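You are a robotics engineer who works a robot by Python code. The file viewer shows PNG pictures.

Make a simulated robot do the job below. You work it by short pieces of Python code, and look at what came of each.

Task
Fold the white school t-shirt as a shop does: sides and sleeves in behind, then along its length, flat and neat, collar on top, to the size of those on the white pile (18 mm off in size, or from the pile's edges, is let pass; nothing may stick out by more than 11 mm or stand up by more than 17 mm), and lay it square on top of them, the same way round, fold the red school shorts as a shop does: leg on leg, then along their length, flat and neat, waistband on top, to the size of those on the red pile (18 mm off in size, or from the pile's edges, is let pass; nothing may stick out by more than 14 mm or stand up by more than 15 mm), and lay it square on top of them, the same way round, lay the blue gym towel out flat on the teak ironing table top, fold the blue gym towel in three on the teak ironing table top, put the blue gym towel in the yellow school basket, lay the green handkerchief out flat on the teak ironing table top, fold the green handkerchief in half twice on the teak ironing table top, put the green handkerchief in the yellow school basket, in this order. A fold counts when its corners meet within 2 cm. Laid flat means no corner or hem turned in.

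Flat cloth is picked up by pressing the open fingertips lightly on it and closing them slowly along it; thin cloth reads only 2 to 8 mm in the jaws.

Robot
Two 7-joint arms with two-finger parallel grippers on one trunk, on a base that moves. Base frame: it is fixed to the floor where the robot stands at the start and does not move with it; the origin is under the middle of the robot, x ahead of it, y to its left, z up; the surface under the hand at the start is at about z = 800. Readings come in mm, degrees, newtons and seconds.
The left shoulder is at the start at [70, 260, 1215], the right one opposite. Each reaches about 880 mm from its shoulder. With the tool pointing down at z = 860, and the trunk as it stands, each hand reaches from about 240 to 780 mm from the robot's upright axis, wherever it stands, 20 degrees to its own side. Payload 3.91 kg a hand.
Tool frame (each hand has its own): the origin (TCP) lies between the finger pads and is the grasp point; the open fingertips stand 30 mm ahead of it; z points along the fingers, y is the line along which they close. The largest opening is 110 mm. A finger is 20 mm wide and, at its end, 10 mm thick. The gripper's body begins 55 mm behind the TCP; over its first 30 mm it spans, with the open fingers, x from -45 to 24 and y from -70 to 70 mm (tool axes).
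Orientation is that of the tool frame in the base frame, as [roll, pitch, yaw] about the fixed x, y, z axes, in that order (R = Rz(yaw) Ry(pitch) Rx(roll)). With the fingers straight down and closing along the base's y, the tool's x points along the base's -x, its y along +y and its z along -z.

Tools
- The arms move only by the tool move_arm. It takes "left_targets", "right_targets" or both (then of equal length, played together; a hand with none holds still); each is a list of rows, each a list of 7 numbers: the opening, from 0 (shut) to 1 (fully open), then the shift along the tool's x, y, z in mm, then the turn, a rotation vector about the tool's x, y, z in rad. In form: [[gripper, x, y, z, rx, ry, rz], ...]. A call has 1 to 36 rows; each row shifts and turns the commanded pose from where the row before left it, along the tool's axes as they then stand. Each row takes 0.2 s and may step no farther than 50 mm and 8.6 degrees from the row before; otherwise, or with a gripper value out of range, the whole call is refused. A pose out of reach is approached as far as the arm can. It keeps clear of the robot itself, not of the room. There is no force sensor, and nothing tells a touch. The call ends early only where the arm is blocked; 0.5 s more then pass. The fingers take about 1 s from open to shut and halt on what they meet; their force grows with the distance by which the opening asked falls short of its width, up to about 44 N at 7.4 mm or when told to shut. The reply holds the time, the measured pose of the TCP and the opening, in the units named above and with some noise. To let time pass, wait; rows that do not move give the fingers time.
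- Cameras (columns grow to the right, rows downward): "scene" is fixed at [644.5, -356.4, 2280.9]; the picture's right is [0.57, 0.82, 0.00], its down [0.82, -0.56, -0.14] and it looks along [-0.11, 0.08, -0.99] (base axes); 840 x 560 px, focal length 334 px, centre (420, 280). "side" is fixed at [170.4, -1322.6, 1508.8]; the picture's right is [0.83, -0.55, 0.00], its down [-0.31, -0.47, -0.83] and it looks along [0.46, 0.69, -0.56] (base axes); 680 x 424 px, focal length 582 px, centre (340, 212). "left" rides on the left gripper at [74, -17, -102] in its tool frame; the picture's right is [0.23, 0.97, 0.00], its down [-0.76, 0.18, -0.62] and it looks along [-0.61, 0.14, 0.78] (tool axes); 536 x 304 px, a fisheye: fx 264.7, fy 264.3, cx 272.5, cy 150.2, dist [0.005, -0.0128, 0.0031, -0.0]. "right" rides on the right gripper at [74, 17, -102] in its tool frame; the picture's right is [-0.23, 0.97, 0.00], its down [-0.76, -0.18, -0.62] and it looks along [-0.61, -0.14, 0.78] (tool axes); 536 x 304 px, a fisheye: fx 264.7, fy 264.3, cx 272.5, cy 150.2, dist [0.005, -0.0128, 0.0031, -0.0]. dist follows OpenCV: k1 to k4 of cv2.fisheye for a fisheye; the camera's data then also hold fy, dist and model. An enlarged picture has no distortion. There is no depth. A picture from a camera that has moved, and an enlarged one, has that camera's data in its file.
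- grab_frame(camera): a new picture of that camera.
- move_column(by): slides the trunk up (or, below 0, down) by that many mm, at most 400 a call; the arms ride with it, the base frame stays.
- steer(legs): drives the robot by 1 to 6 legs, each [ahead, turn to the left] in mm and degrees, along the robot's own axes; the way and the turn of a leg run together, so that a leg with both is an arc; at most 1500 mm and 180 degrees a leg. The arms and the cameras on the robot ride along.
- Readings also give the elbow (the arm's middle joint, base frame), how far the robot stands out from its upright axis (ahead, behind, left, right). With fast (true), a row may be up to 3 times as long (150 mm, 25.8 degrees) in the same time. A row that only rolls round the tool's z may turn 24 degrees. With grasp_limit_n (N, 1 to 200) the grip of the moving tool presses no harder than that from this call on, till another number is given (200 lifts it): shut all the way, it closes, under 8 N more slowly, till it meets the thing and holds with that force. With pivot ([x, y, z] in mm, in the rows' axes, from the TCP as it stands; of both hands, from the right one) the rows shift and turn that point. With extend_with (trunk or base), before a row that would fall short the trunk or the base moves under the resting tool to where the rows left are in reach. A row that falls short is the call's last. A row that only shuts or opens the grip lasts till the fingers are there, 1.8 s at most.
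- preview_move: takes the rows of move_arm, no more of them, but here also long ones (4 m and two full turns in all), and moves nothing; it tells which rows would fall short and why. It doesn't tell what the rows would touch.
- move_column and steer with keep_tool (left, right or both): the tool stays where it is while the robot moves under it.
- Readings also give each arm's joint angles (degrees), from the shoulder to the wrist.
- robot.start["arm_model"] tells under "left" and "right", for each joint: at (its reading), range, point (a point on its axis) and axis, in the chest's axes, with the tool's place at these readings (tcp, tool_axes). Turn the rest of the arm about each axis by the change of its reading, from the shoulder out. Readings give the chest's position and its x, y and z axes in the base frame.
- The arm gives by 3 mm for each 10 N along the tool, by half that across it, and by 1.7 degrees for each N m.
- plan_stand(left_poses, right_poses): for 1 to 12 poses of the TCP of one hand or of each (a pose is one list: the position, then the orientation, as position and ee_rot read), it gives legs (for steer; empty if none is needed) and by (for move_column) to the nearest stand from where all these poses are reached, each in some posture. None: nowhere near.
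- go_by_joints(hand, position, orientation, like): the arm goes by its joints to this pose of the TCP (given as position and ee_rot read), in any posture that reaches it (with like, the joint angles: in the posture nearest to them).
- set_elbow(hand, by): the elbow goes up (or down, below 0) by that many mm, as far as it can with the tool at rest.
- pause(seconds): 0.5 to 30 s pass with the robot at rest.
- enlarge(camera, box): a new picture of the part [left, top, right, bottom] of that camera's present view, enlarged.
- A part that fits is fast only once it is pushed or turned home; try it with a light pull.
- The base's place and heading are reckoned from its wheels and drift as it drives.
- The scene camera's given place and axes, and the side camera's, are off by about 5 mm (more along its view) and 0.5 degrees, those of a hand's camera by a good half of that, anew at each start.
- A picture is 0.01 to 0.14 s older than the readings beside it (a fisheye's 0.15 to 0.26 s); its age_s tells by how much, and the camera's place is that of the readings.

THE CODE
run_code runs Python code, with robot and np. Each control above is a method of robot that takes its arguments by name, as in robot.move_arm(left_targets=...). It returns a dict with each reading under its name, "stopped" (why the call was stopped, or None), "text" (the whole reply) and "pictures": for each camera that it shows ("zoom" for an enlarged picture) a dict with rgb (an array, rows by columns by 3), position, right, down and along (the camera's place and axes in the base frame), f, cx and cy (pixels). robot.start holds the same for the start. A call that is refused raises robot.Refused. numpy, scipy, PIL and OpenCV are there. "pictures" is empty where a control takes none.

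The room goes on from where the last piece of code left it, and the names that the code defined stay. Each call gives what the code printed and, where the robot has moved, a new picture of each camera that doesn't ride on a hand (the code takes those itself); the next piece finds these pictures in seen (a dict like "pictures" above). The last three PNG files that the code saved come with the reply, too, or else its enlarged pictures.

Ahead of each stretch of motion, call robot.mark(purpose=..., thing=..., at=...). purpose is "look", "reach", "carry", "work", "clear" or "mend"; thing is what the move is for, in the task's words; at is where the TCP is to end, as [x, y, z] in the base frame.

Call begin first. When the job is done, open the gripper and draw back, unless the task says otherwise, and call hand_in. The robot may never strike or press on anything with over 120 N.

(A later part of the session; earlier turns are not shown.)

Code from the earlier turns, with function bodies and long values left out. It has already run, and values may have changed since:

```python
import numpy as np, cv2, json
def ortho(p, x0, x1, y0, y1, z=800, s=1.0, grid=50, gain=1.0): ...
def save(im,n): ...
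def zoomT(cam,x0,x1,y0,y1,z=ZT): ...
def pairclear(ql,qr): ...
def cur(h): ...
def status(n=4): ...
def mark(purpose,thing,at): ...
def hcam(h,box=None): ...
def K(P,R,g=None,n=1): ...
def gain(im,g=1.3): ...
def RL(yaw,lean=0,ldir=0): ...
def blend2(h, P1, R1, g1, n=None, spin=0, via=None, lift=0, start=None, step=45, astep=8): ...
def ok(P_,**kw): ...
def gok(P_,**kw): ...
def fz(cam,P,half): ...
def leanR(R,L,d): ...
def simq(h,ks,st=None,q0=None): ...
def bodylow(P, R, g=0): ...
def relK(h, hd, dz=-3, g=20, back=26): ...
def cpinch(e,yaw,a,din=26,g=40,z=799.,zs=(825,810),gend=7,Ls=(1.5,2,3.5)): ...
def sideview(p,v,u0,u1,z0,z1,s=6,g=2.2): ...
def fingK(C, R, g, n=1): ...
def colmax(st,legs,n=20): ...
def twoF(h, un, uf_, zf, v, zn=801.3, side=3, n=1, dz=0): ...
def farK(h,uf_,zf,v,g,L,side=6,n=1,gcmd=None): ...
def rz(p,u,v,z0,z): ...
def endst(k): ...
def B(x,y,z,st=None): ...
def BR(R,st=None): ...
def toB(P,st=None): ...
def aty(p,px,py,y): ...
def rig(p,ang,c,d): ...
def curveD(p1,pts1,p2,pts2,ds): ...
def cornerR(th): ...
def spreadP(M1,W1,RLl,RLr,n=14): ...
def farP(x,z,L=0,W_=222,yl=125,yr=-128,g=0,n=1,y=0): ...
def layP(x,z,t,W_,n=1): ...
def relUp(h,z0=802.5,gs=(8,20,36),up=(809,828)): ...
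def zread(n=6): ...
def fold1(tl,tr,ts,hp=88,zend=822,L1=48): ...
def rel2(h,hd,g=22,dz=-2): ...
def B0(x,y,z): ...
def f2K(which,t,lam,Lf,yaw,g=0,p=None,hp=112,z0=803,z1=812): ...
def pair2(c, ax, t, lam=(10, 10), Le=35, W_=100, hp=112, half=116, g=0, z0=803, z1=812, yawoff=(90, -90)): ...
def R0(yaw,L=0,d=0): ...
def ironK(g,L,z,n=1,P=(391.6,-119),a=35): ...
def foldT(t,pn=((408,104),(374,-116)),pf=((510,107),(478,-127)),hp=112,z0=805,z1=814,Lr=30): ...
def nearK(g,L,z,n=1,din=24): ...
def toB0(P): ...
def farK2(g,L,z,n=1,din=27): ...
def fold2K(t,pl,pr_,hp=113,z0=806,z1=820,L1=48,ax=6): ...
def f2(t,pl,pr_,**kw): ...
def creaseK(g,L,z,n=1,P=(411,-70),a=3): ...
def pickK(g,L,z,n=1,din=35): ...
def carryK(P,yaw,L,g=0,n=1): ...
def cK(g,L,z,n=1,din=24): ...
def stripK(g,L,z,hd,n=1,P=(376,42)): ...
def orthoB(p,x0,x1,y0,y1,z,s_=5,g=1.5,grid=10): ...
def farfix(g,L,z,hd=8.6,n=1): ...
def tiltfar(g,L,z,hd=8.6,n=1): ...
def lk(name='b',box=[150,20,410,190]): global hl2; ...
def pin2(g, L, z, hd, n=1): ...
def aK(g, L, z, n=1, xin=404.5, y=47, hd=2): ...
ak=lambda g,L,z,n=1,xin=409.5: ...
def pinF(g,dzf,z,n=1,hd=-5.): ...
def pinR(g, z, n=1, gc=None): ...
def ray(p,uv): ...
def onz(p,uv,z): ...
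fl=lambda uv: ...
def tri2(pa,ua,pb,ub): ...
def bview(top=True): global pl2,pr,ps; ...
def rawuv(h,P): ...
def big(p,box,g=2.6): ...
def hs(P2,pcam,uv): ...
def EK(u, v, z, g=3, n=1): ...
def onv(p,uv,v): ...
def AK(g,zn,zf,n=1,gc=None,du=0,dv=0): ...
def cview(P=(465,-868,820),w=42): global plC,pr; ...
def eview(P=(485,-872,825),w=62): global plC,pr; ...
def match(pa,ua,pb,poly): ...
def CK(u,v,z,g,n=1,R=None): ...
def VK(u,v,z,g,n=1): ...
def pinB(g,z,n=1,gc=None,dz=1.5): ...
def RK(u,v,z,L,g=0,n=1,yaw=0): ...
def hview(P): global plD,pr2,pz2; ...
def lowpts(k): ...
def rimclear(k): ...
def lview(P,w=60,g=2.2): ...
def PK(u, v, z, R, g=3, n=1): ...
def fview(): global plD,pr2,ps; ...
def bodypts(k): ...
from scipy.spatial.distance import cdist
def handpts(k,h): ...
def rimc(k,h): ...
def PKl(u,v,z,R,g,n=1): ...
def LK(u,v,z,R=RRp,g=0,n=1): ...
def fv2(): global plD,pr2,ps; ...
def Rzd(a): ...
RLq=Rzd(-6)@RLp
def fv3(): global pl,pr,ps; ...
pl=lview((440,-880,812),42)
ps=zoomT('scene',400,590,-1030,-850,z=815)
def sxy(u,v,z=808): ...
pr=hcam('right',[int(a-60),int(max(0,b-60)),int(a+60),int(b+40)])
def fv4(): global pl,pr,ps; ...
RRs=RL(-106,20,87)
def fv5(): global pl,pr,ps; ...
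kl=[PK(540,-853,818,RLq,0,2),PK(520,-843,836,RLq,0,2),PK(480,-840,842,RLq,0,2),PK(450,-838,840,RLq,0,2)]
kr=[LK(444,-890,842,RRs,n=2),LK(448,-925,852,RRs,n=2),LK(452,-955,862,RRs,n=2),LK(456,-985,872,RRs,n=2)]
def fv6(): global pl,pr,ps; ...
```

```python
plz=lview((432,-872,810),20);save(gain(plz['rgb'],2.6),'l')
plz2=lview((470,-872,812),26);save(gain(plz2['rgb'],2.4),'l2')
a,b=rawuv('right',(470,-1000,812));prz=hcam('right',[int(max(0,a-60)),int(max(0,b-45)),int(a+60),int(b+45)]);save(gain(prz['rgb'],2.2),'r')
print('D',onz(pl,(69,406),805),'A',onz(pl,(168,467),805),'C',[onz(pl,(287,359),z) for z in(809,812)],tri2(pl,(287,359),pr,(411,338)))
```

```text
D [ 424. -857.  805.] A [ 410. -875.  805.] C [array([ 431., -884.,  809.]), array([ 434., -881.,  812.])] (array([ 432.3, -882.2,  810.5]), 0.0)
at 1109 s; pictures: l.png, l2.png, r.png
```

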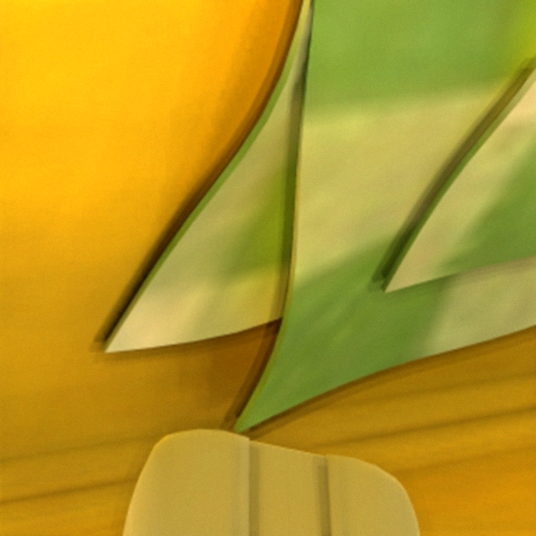

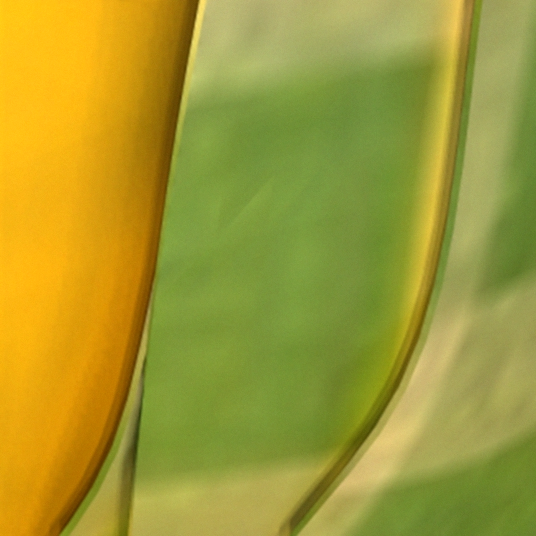

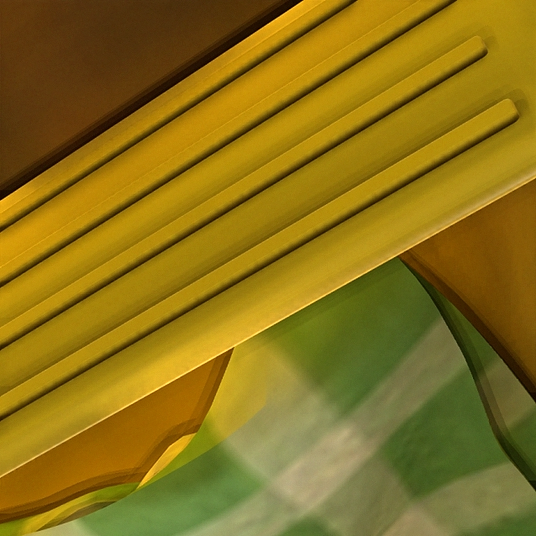

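```python
def edge3(pix,p,curve,off=(6.3,-9.6)):
    cam=ps['position'];curve=np.array(curve,float);out=[]
    for uv in pix:
        best=None
        for z in np.arange(803,835,.25):
            o_,r_=ray(p,uv);P=o_+r_*(z-o_[2])/r_[2];Q=P+[off[0],off[1],0];S=cam+(Q-cam)*(808-cam[2])/(z-cam[2])
            e=abs(S[1]-np.interp(S[0],curve[:,0],curve[:,1]))
            if best is None or e<best[0]: best=(e,P)
        out.append(best[1].round(1).tolist())
    return out
plw=lview((470,-878,812),70);save(gain(plw['rgb'],2.2),'l')
cC=[(439,-892),(450,-892),(465,-893.5),(480,-894.2),(490,-893),(500,-890.5),(520,-886),(550,-881)]
print(edge3([(287,359),(345,270),(410,178),(450,95),(470,3)],pl,cC))
cA=[(420,-882),(431,-880),(450,-877),(470,-872.5),(515,-865),(550,-861.5)]
print(edge3([(168,467),(205,385),(218,280),(228,180),(240,60)],pl,cA))
for ex in(0,6,16):
  for a in(0,-6):
    R=Rzd(a)@leanR(RL(0,34,270),ex,180)
    ks_=[PK(476,-884,808,R,22),PK(476,-884,808,R,0),PK(466,-870,811,R,0)]
    print(ex,a,[rimc(k,'left') for k in ks_],simq('left',ks_))
```

```text
[[432.8, -881.7, 811.0], [448.3, -881.7, 813.8], [462.2, -882.3, 816.2], [471.6, -882.8, 816.0], [479.8, -882.6, 813.5]]
[[413.7, -872.4, 808.2], [434.2, -867.6, 814.2], [447.7, -865.6, 812.2], [459.8, -863.1, 811.2], [471.6, -861.4, 809.0]]
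0 0 [22.1, 19.7, 12.2] [(True, [76, -23, -115, 75, -35, -17, 11]), (True, [75, -22, -115, 76, -34, -18, 11]), (True, [76, -20, -115, 81, -34, -21, 13])]
0 -6 [26.9, 25.9, 17.4] [(True, [77, -23, -117, 74, -32, -11, 7]), (True, [77, -22, -117, 75, -32, -12, 7]), (True, [77, -20, -117, 80, -32, -15, 8])]
6 0 [31.3, 27.9, 20.9] [(True, [76, -22, -115, 72, -33, -9, 13]), (True, [76, -21, -115, 74, -32, -10, 12]), (True, [76, -19, -115, 79, -33, -13, 14])]
6 -6 [36.0, 33.9, 26.0] [(True, [77, -22, -116, 70, -32, -4, 7]), (True, [76, -21, -116, 72, -32, -5, 7]), (True, [77, -19, -116, 77, -32, -8, 8])]
16 0 [46.6, 42.4, 35.2] [(True, [74, -21, -113, 67, -33, 3, 12]), (True, [74, -19, -113, 69, -32, 2, 12]), (True, [74, -17, -113, 74, -32, -2, 13])]
16 -6 [51.3, 48.1, 40.5] [(True, [75, -22, -114, 63, -33, 9, 7]), (True, [75, -20, -114, 65, -32, 8, 7]), (True, [75, -18, -114, 71, -32, 5, 8])]
at 1109 s; pictures: l.png
```

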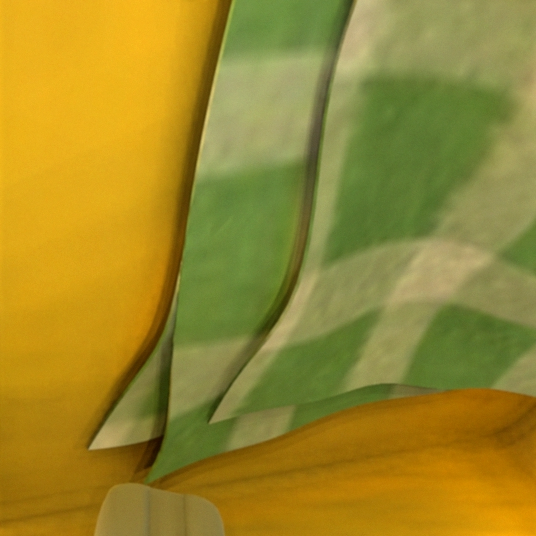

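```python
RLs=Rzd(-3)@leanR(RL(0,35,270),4,180)
def EL(u,v,z,g,n=1,R=RLs):
    # (u,v,z): middle of the lower finger's lowest edge
    ys=R[:,1]*np.sign(-R[2,1]);return K(np.array([u,v,z])-ys*(9+g/2),R,g,n)
kl=[EL(462,-860,828,16,3),EL(467,-872,813,20,2),EL(467,-874.5,808,20,2)]
print([rimc(k,'left') for k in kl],simq('left',kl+[EL(467,-881,808,20)]))
kr=(cur('right')[0],cur('right')[1],0);b,f=handpts(kr,'right');print(cdist(np.vstack([b,f]),np.vstack(handpts(EL(467,-881,808,20),'left'))).min())
mark('mend','green handkerchief',(467,-880,812))
r=gok({'left':kl});status()
pl=lview((465,-885,812),50);save(gain(pl['rgb'],2.3),'l')
save(gain(fz('side',(470,-885,815),30)['rgb'],2.2),'z')
a,b=rawuv('right',(460,-885,812));pr=hcam('right',[int(a-50),int(max(0,b-40)),int(a+50),int(b+40)]);save(gain(pr['rgb'],2.0),'r')
```

```text
[38.4, 32.0, 29.5] [(True, [79, -18, -114, 83, -33, -13, 12]), (True, [77, -20, -115, 77, -32, -11, 10]), (True, [76, -20, -116, 76, -31, -11, 10]), (True, [76, -21, -116, 74, -31, -10, 9])]
69.11579613725274
left tcp [ 469.6 -874.4  843.8] err [ 0.1 -1.4  0.4] rerr 0.3 gap 21.3 q [  73  -19 -111   74  -35  -13    5] elb [ 550. -510. 1138.]
right tcp [ 459.1 -987.9  903.6] err [ 1.2 -0.8  0.4] rerr 0.4 gap 0.1 q [  92   69 -115  116  -57    7   50] elb [  261. -1180.  1244.]
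t 1111.6 stand [ 136.8 -546.2   -9.7 1249.8]
at 1112 s; pictures: scene, side, l.png, z.png, r.png
```

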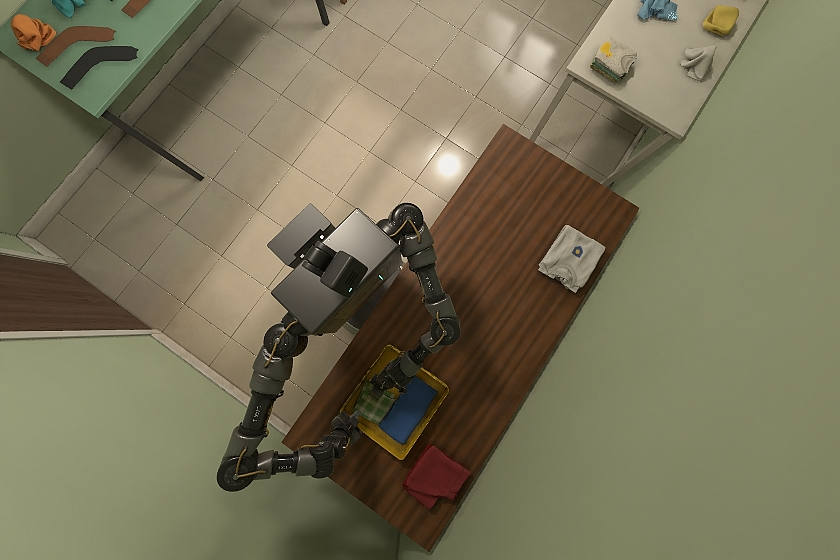

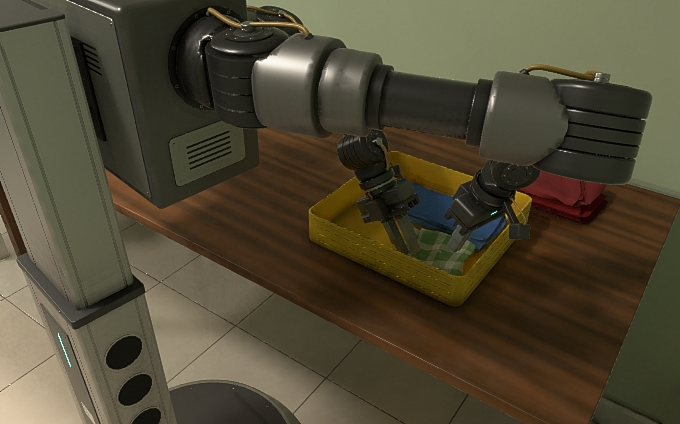

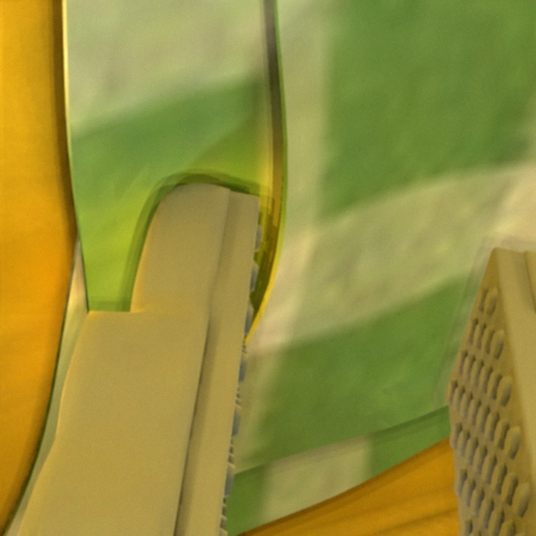

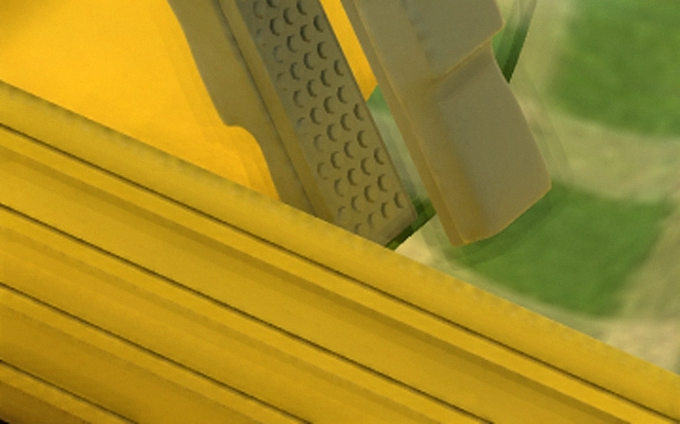

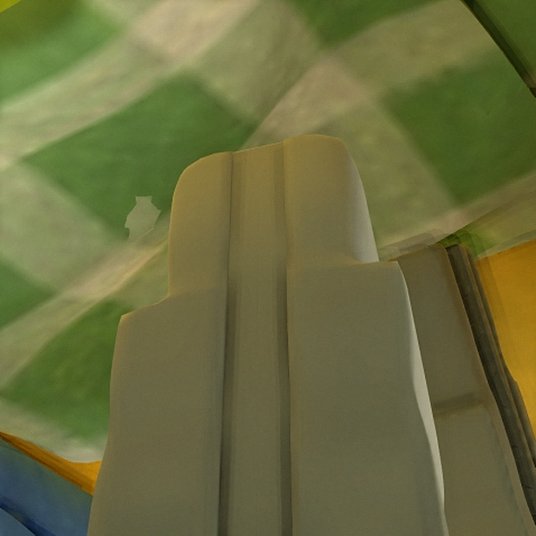

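```python
r=gok({'left':[EL(467,-875,806,20,2),EL(467,-882.5,806.5,20,4)]});status()
pl=lview((465,-888,812),50);save(gain(pl['rgb'],2.3),'l')
save(gain(fz('side',(470,-885,815),30)['rgb'],2.2),'z')
ps=zoomT('scene',400,590,-1030,-840,z=815);save(ortho(ps,400,590,-1030,-840,z=808,s=4.2,grid=10,gain=1.8),'s')
```

```text
left tcp [ 468.9 -881.   843. ] err [-0.6 -0.   1.1] rerr 0.3 gap 19.8 q [  73  -20 -111   72  -35  -12    5] elb [ 542. -515. 1140.]
right tcp [ 459.1 -987.6  903.9] err [ 1.2 -0.5  0.7] rerr 0.4 gap 0.1 q [  92   70 -115  116  -57    7   50] elb [  261. -1180.  1244.]
t 1113.4 stand [ 136.6 -545.8   -9.7 1249.8]
at 1113 s; pictures: scene, side, l.png, z.png, s.png
```

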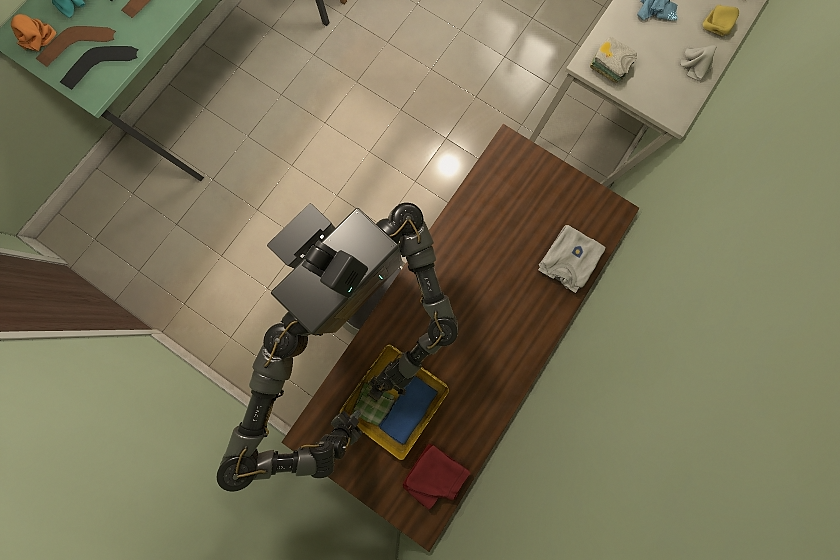

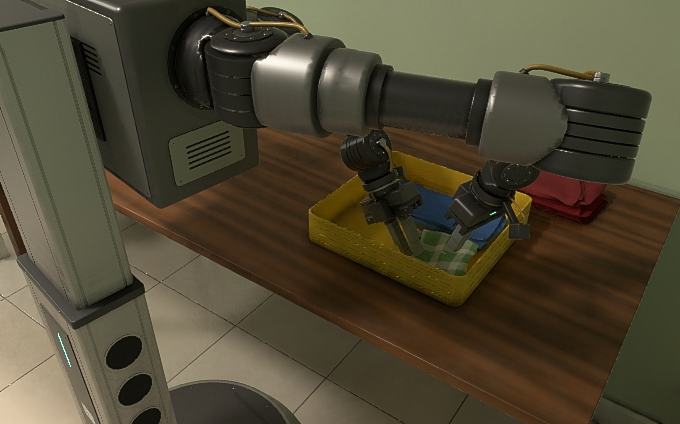

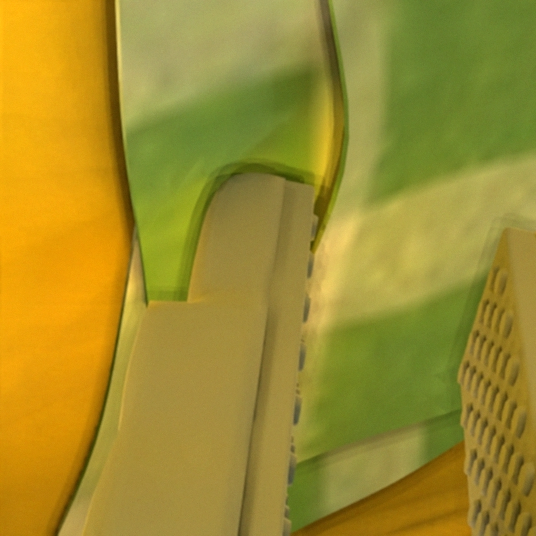

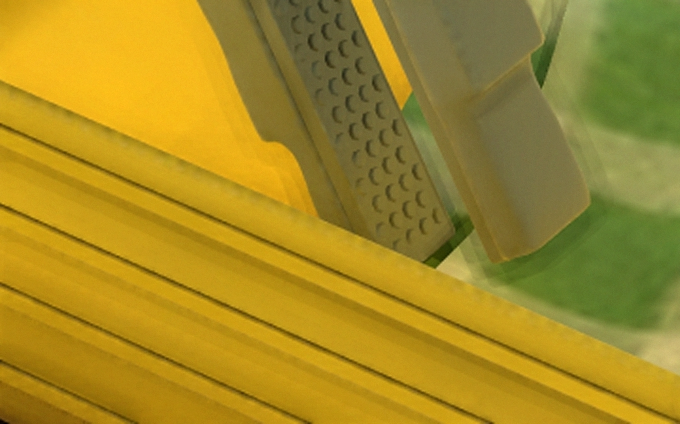

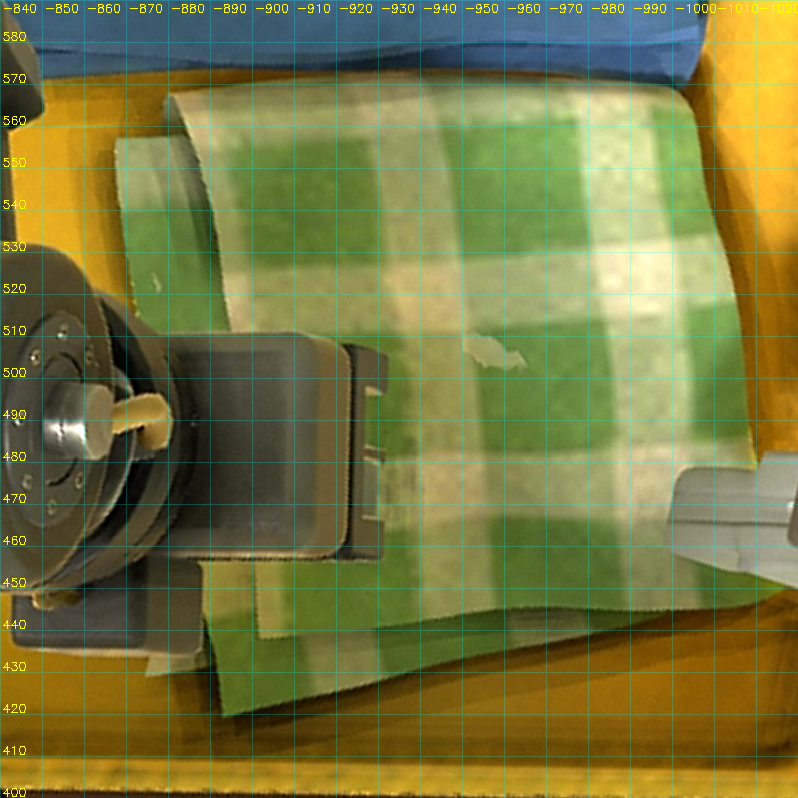

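```python
kl0=[EL(468,-879,813,20,2)]
r=None
Rl_end=RL(-5,15,280)
l1=[EL(470,-858,838,22,1),EL(476,-835,868,26,1)]
st=(l1[-1][0]+l1[-1][1][:,2]*30,RLs,26)
l2=blend2('left',(560,-500,960),Rl_end,70,via=(490,-760,990),start=st,n=10)
kl=kl0+l1+l2
Rv=RL(-90)
r2=blend2('right',(497,-937,845),Rv,50,via=(480,-960,895),n=9)
k0=(cur('right')[0],cur('right')[1],0,1)
kr=[k0[:3]+(2,)]+[k0]*3+r2
print(len(kl),len(kr))
sl=simq('left',kl);sr=simq('right',kr)
for a,b_,x,y in zip(kl,kr,sl,sr):
    b,f=handpts(b_,'right');Lb,Lf=handpts(a,'left');print(cdist(np.vstack([b,f]),np.vstack([Lb,Lf])).min().round(),rimc(b_,'right'),rimc(a,'left'),x[0],y[0],round(pairclear(np.radians(x[1]),np.radians(y[1]))))
print(sl[-1],sr[-1],simq('right',[K((497,-937,806),Rv,50),K((485,-850,806),RL(-100),50),K((480,-750,806),RL(-102),50)]))
print(ok({'left':kl,'right':kr})[0])
```

```text
13 13
68.0 38.8 32.9 True True 60
76.0 38.8 52.6 True True 79
96.0 38.8 63.1 True True 98
109.0 38.8 67.0 True True 108
122.0 41.8 75.8 True True 116
133.0 45.8 86.8 True True 137
155.0 49.7 72.3 True True 165
185.0 52.1 75.2 True True 195
221.0 54.1 98.6 True True 220
259.0 56.1 119.2 True True 252
297.0 57.9 139.1 True True 281
328.0 59.0 163.4 True True 308
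350.0 58.2 184.3 True True 327
(True, [101, 28, -106, 132, -63, -8, 16]) (True, [91, 48, -117, 118, -66, -12, 58]) [(True, [86, 46, -119, 114, -61, -15, 54]), (True, [84, 35, -117, 120, -65, -19, 82]), (True, [82, 18, -115, 120, -69, -20, 101])]
True
at 1113 s; pictures: scene, side
```

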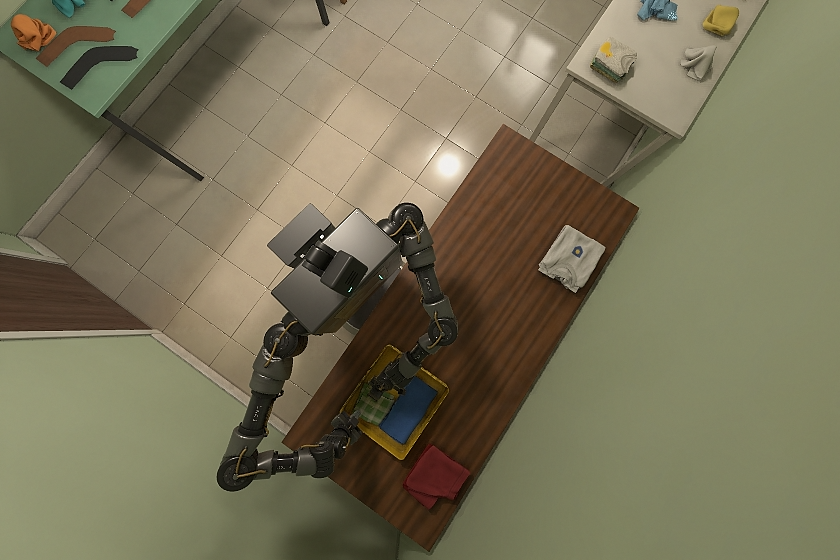

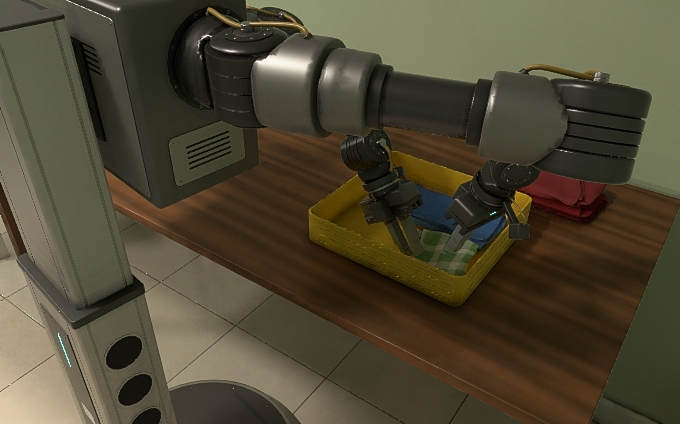

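```python
print([j['range'] for j in robot.start['arm_model']['right']['joints']] if 'joints' in robot.start['arm_model']['right'] else robot.start['arm_model']['right'])
for y0 in(-90,-70,-55):
    s=simq('right',[K((497,-937,806),RL(y0),50),K((485,-850,806),RL(y0-10),50),K((480,-750,806),RL(y0-12),50)])
    print(y0,s,pairclear(np.radians(sl[-1][1]),np.radians(s[-1][1])),rimc(K((480,-750,806),RL(y0-12),50),'right'))
```

```text
{'at': [119.08, 43.58, -112.14, 104.08, -83.65, 19.7, 147.54], 'range': [[-66.0, 170.0], [-23.0, 147.0], [-147.0, 147.0], [2.0, 144.0], [-84.0, 84.0], [-115.0, 115.0], [-172.0, 172.0]], 'point': [[69.8, -187.6, 0.1], [69.8, -260.0, 0.1], [141.7, -338.2, 40.1], [332.3, -500.0, 132.9], [488.0, -325.7, 119.2], [510.1, -339.7, 46.2], [510.1, -339.7, -8.8]], 'axis': [[0.0, -1.0, 0.0001], [0.4862, -0.0001, -0.8738], [0.633, -0.6893, 0.3523], [-0.2234, 0.2731, 0.9357], [0.7944, -0.5053, 0.3371], [0.5367, 0.8438, 0.0], [0.0001, 0.0, -1.0]], 'slides': [False, False, False, False, False, False, False], 'tcp': [510.1, -339.7, -143.8], 'tool_axes': [[-1.0, 0.0, -0.0001], [0.0, 1.0, 0.0], [0.0001, 0.0, -1.0]]}
-90 [(True, [86, 46, -119, 114, -61, -15, 54]), (True, [84, 35, -117, 120, -65, -19, 82]), (True, [82, 18, -115, 120, -69, -20, 101])] 138.21047940524593 25.2
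-70 [(True, [87, 46, -120, 114, -61, -14, 35]), (True, [84, 35, -118, 120, -64, -19, 62]), (True, [83, 18, -116, 120, -69, -20, 82])] 140.2627477107676 25.4
-55 [(True, [87, 46, -121, 114, -60, -14, 20]), (True, [85, 34, -119, 120, -64, -19, 47]), (True, [83, 18, -116, 120, -68, -20, 67])] 140.09181842772617 25.2
at 1113 s; pictures: none, as the robot has not moved
```

```python
mark('mend','green handkerchief',(497,-937,875))
r=gok({'left':kl,'right':kr});status()
ps=zoomT('scene',385,600,-1030,-680,z=815);save(ortho(ps,385,600,-1040,-680,z=808,s=2.6,grid=10,gain=1.7),'s')
pc=zoomT('scene',385,480,-780,-680,z=815);save(ortho(pc,385,480,-790,-680,z=805,s=6,grid=10,gain=1.7),'c')
pr=hcam('right');save(gain(pr['rgb'],1.8),'r')
```

```text
left tcp [ 558.3 -494.4  985. ] err [-0.4 -2.  -4. ] rerr 0.2 gap 70.1 q [ 101   28 -107  132  -63   -9   16] elb [ 616. -210. 1303.]
right tcp [ 495.3 -939.1  875.1] err [-1.7 -2.1  0.1] rerr 0.2 gap 49.9 q [  91   48 -116  119  -67  -12   58] elb [  386. -1121.  1240.]
t 1117.9 stand [ 137.6 -547.1   -9.7 1248.8]
at 1118 s; pictures: scene, side, s.png, c.png, r.png
```

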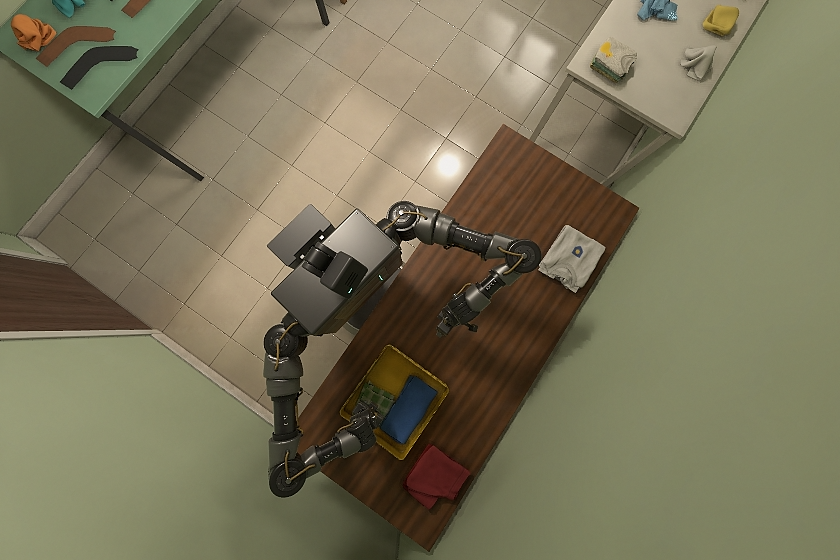

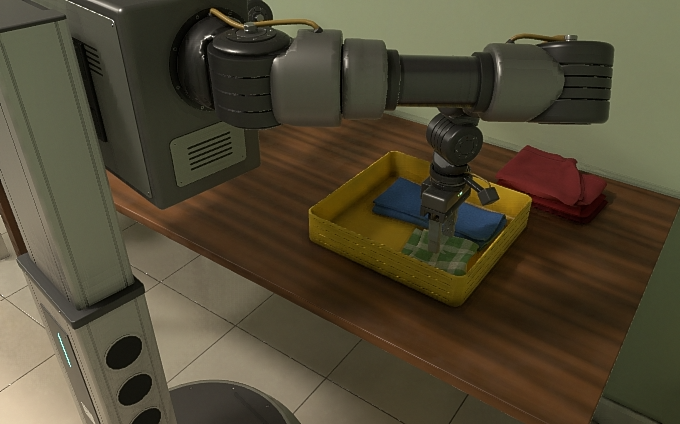

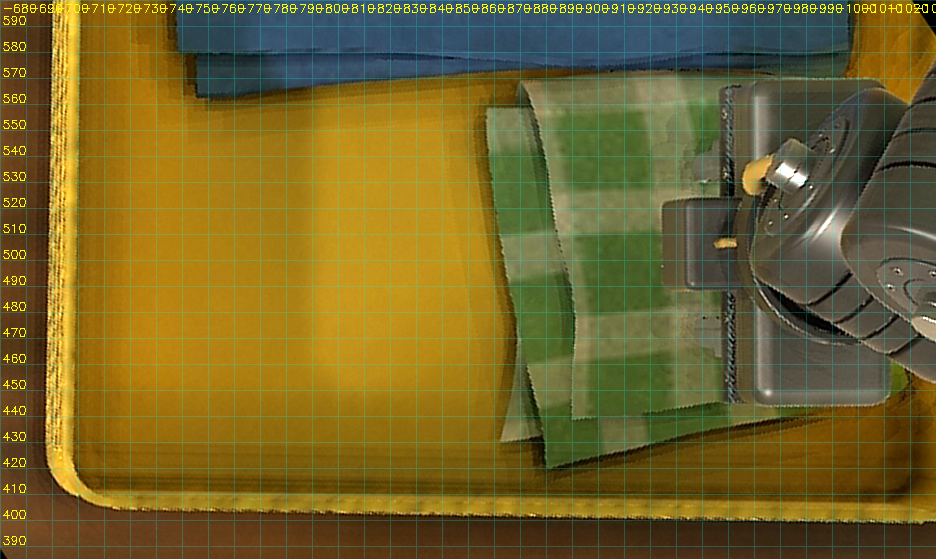

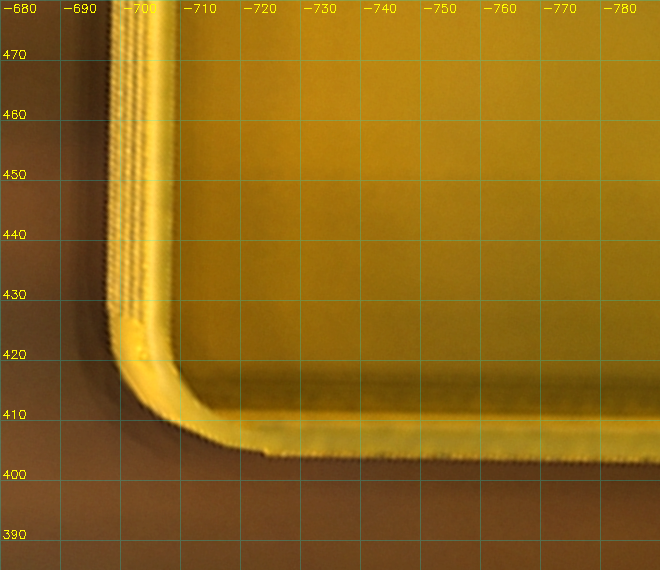

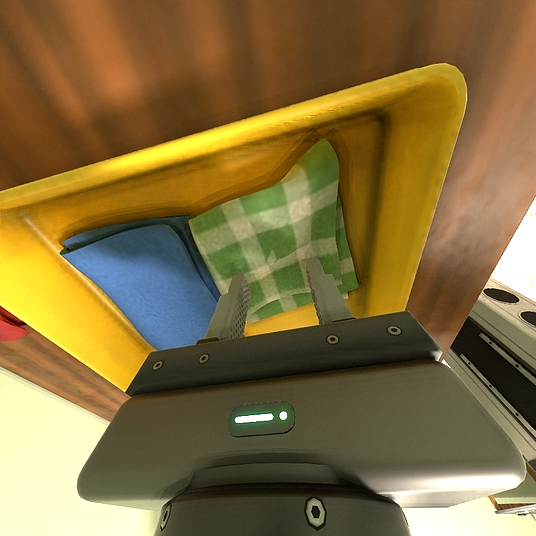

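```python
ks=[K((497,-937,820),Rv,50,2),K((497,-937,805.5),Rv,50,3)]
mark('work','green handkerchief',(479,-786,836))
r=gok({'right':ks});status()
ks=[K((490,-915,805.5),RL(-96),50,3),K((483.5,-890,805.5),RL(-100),50,3),K((480,-850,805.5),RL(-100),50,4)]
r=gok({'right':ks});status()
def fv7():
    global ps,pr
    ps=zoomT('scene',385,600,-960,-680,z=815);save(ortho(ps,385,600,-980,-680,z=808,s=3,grid=10,gain=1.7),'s')
    pr=hcam('right',[110,0,430,200]);save(gain(pr['rgb'],1.8),'r')
fv7()
```

```text
left tcp [ 557.7 -492.9  985.2] err [-0.9 -0.6 -3.8] rerr 0.2 gap 70.1 q [ 101   28 -107  132  -63   -9   17] elb [ 616. -210. 1303.]
right tcp [ 496.9 -937.8  837.5] err [-0.1 -0.8  2. ] rerr 0.2 gap 49.9 q [  85   47 -117  114  -63  -15   54] elb [  390. -1116.  1210.]
t 1119.2 stand [ 136.3 -546.2   -9.7 1247.6]
left tcp [ 557.8 -493.1  985.2] err [-0.9 -0.7 -3.8] rerr 0.2 gap 70.1 q [ 101   28 -106  132  -63   -9   17] elb [ 616. -210. 1303.]
right tcp [ 479.9 -850.4  837.2] err [-0.1 -0.4  1.7] rerr 0.3 gap 49.9 q [  83   35 -116  121  -67  -20   83] elb [  446. -1062.  1196.]
t 1121.8 stand [ 136.6 -546.7   -9.7 1247.2]
at 1122 s; pictures: scene, side, s.png, r.png
```

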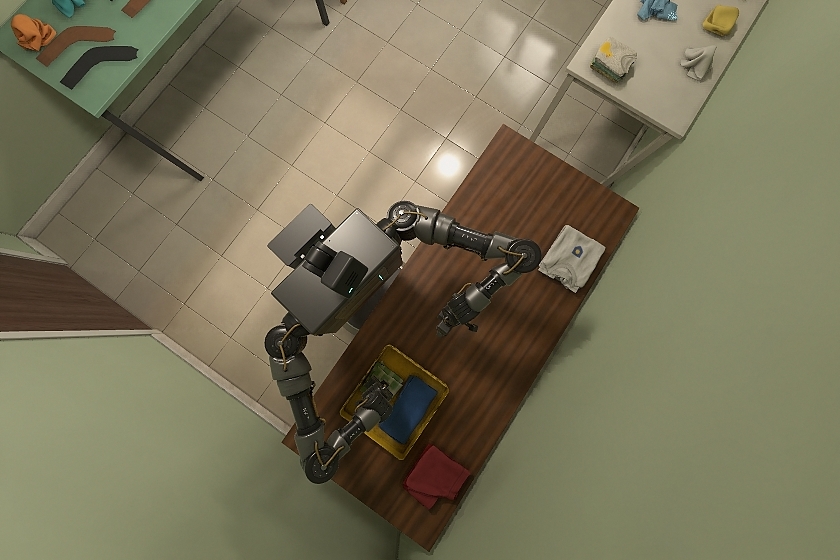

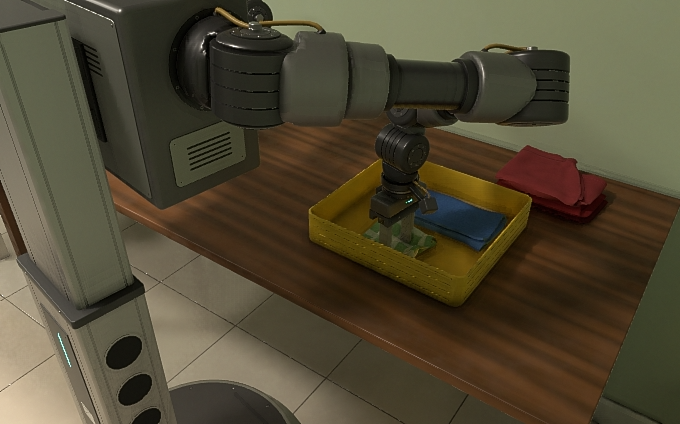

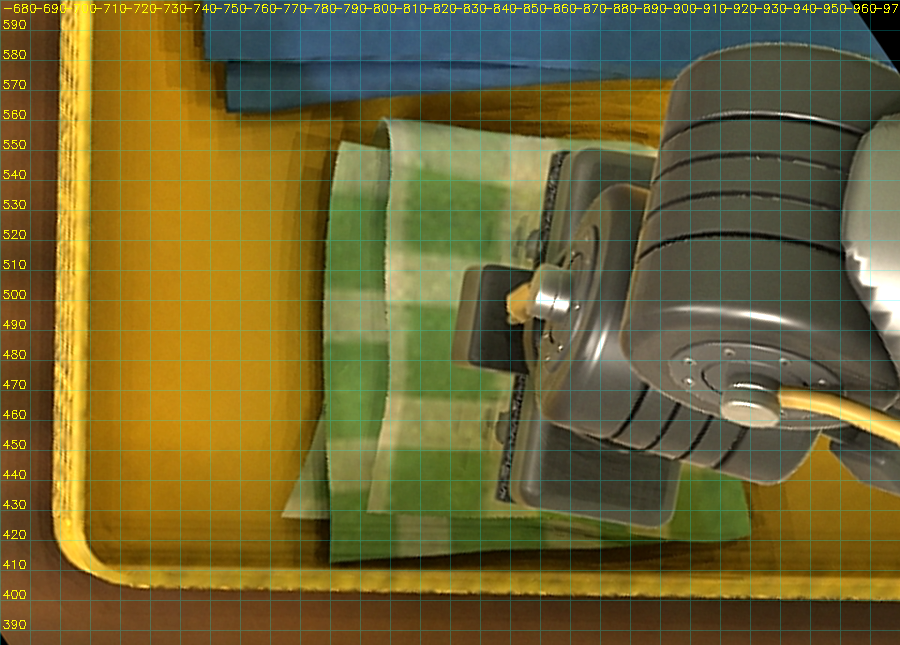

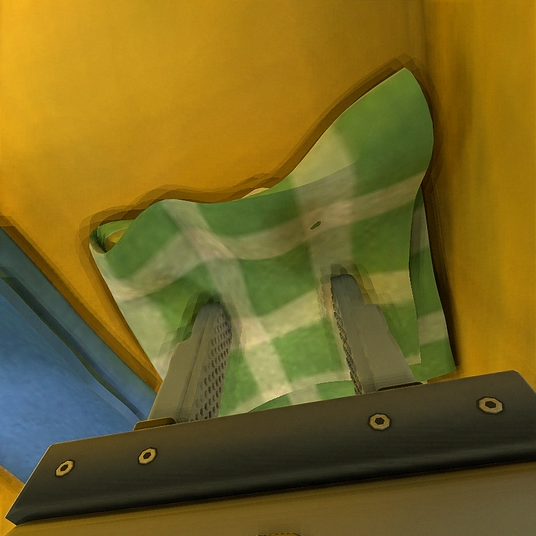

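```python
ks=[K((478.5,-820,805.5),RL(-100),50,3),K((478.5,-790,805.5),RL(-100),50,3),K((478.5,-772,805.5),RL(-100),50,4)]
print(rimc(ks[-1],'right'))
mark('work','green handkerchief',(478,-772,836))
r=gok({'right':ks});status()
def fv8():
    global ps,pr,pc
    ps=zoomT('scene',385,600,-880,-680,z=815);save(ortho(ps,385,600,-880,-680,z=808,s=3.6,grid=10,gain=1.7),'s')
    pc=zoomT('scene',390,470,-760,-680,z=815);save(ortho(pc,390,470,-770,-685,z=806,s=7,grid=10,gain=2.0),'c')
    a,b=rawuv('right',(420,-712,808));pr=hcam('right',[int(a-55),int(max(0,b-50)),int(a+55),int(b+35)]);save(gain(pr['rgb'],2.2),'r')
fv8()
```

```text
24.6
left tcp [ 557.8 -492.8  985.2] err [-0.9 -0.5 -3.8] rerr 0.2 gap 70.1 q [ 101   28 -106  132  -63   -9   17] elb [ 616. -210. 1303.]
right tcp [ 478.5 -770.6  837.6] err [-0.   1.4  2.1] rerr 0.3 gap 49.9 q [  82   22 -114  121  -70  -20   97] elb [ 494. -991. 1188.]
t 1124.0 stand [ 136.6 -546.4   -9.7 1247.6]
at 1124 s; pictures: scene, side, s.png, c.png, r.png
```

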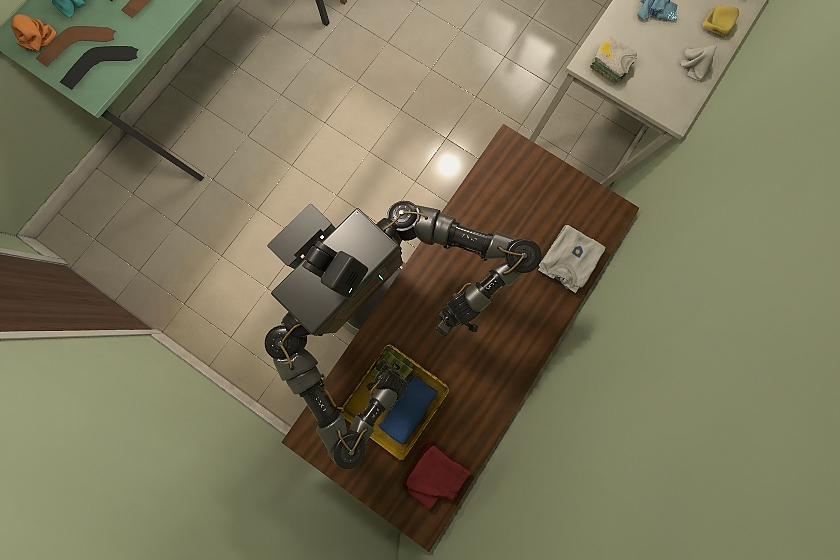

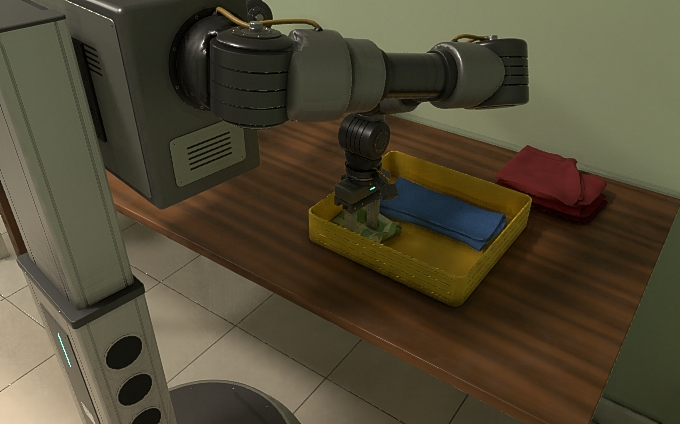

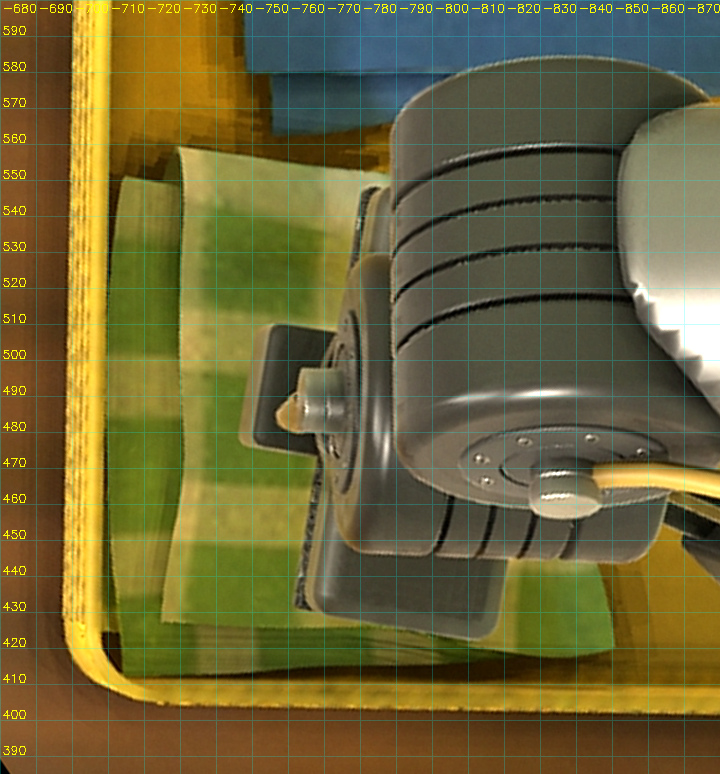

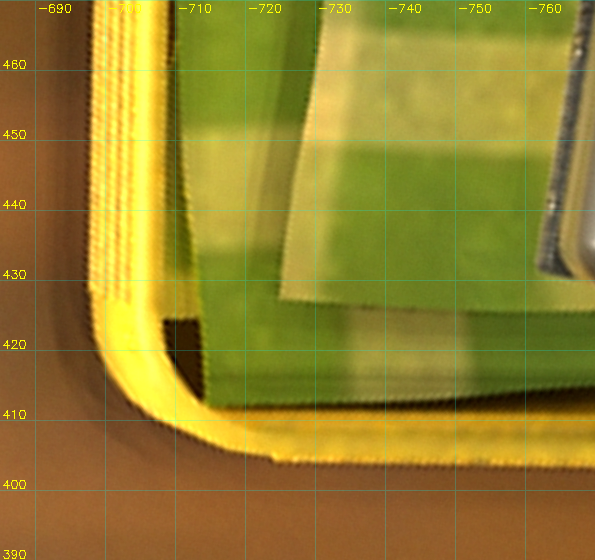

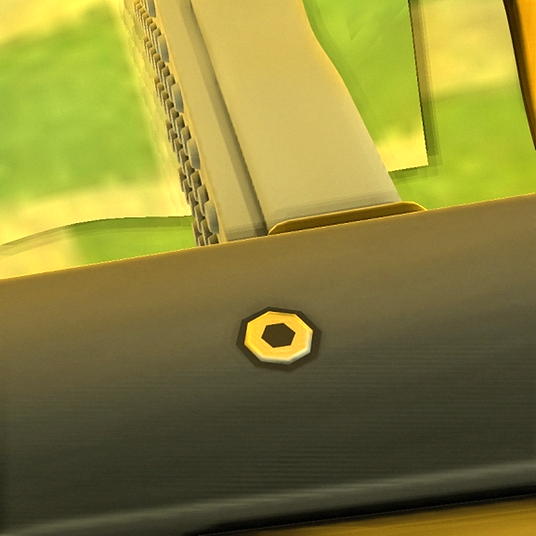

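```python
ks=[K((473.5,-765.5,805.5),RL(-102),50,4)]
r=gok({'right':ks});status();fv8()
```

```text
left tcp [ 557.9 -492.8  985.1] err [-0.7 -0.4 -3.9] rerr 0.2 gap 70.1 q [ 101   28 -106  132  -63   -9   17] elb [ 616. -210. 1303.]
right tcp [ 474.6 -765.   837.5] err [1.1 0.5 2. ] rerr 0.4 gap 49.9 q [  82   21 -114  122  -71  -20  101] elb [ 496. -986. 1183.]
t 1125.2 stand [ 136.6 -546.3   -9.7 1247.6]
at 1125 s; pictures: scene, side, s.png, c.png, r.png
```

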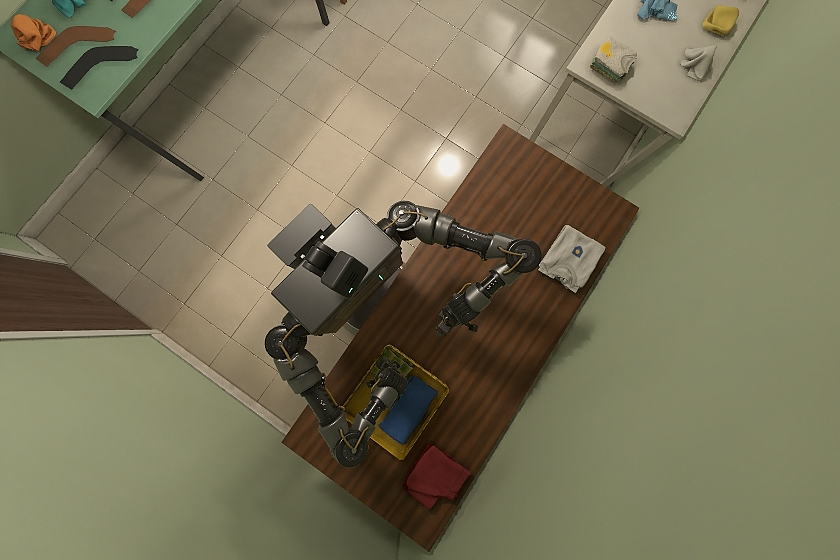

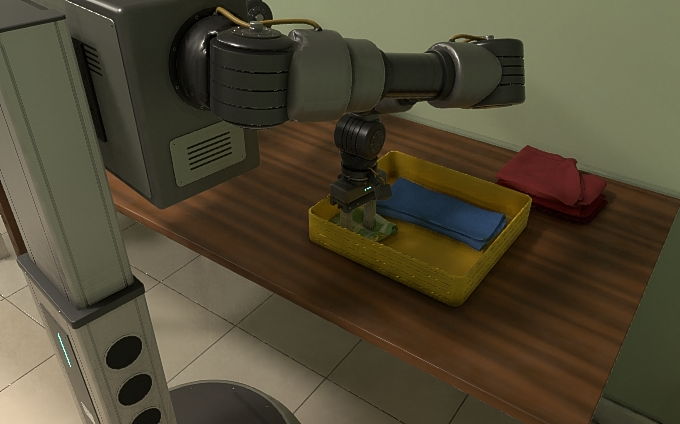

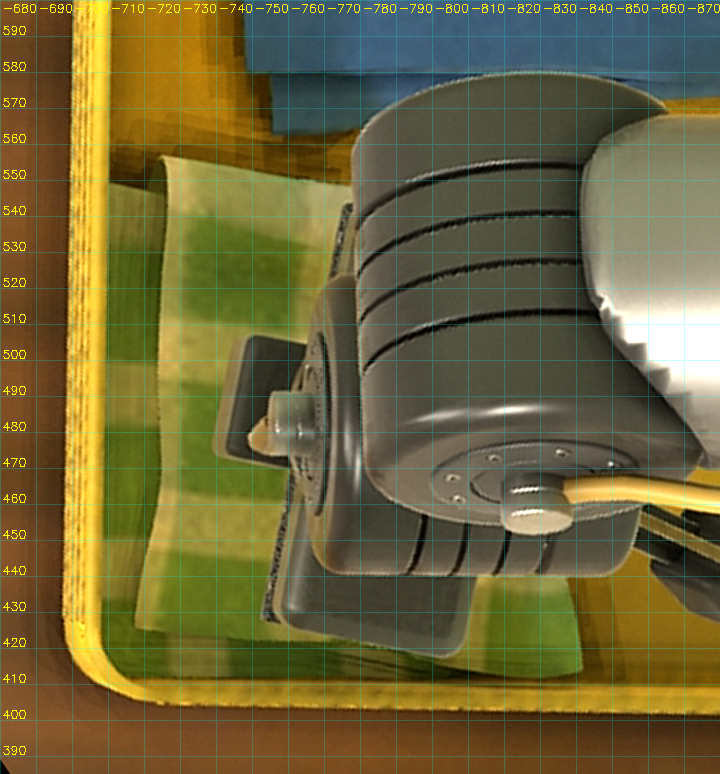

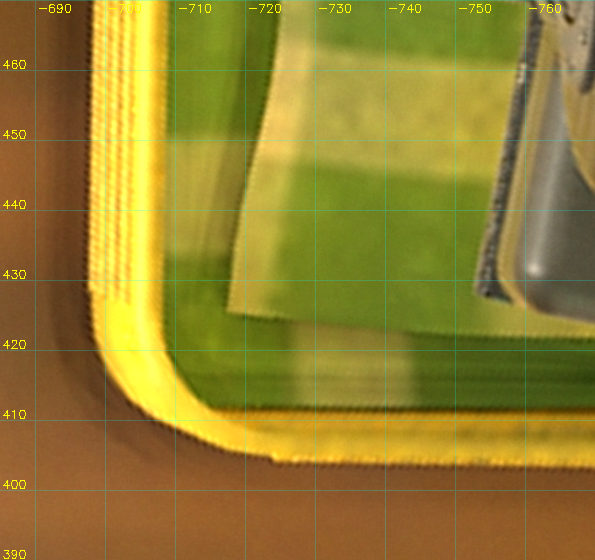

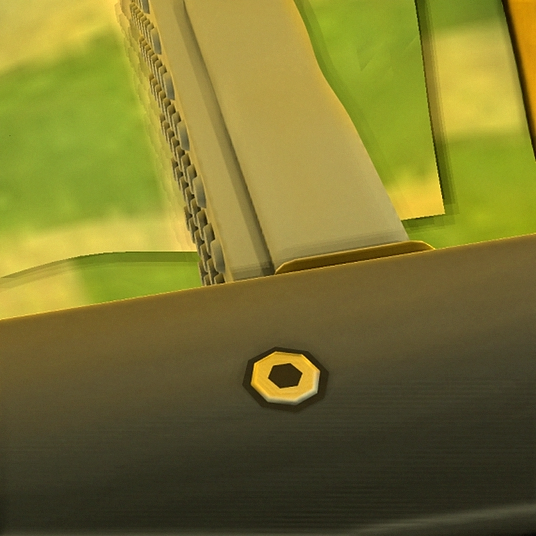

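```python
save(gain(fz('side',(490,-730,820),42)['rgb'],2.4),'z')
a,b=rawuv('right',(425,-765,808));pr=hcam('right',[int(a-75),int(max(0,b-80)),int(a+75),int(b+70)]);save(gain(pr['rgb'],1.2),'r')
a,b=rawuv('right',(550,-735,808));pr3=hcam('right',[int(a-75),int(max(0,b-60)),int(a+75),int(b+50)]);save(gain(pr3['rgb'],1.3),'r2')
```

```text
at 1125 s; pictures: z.png, r.png, r2.png
```

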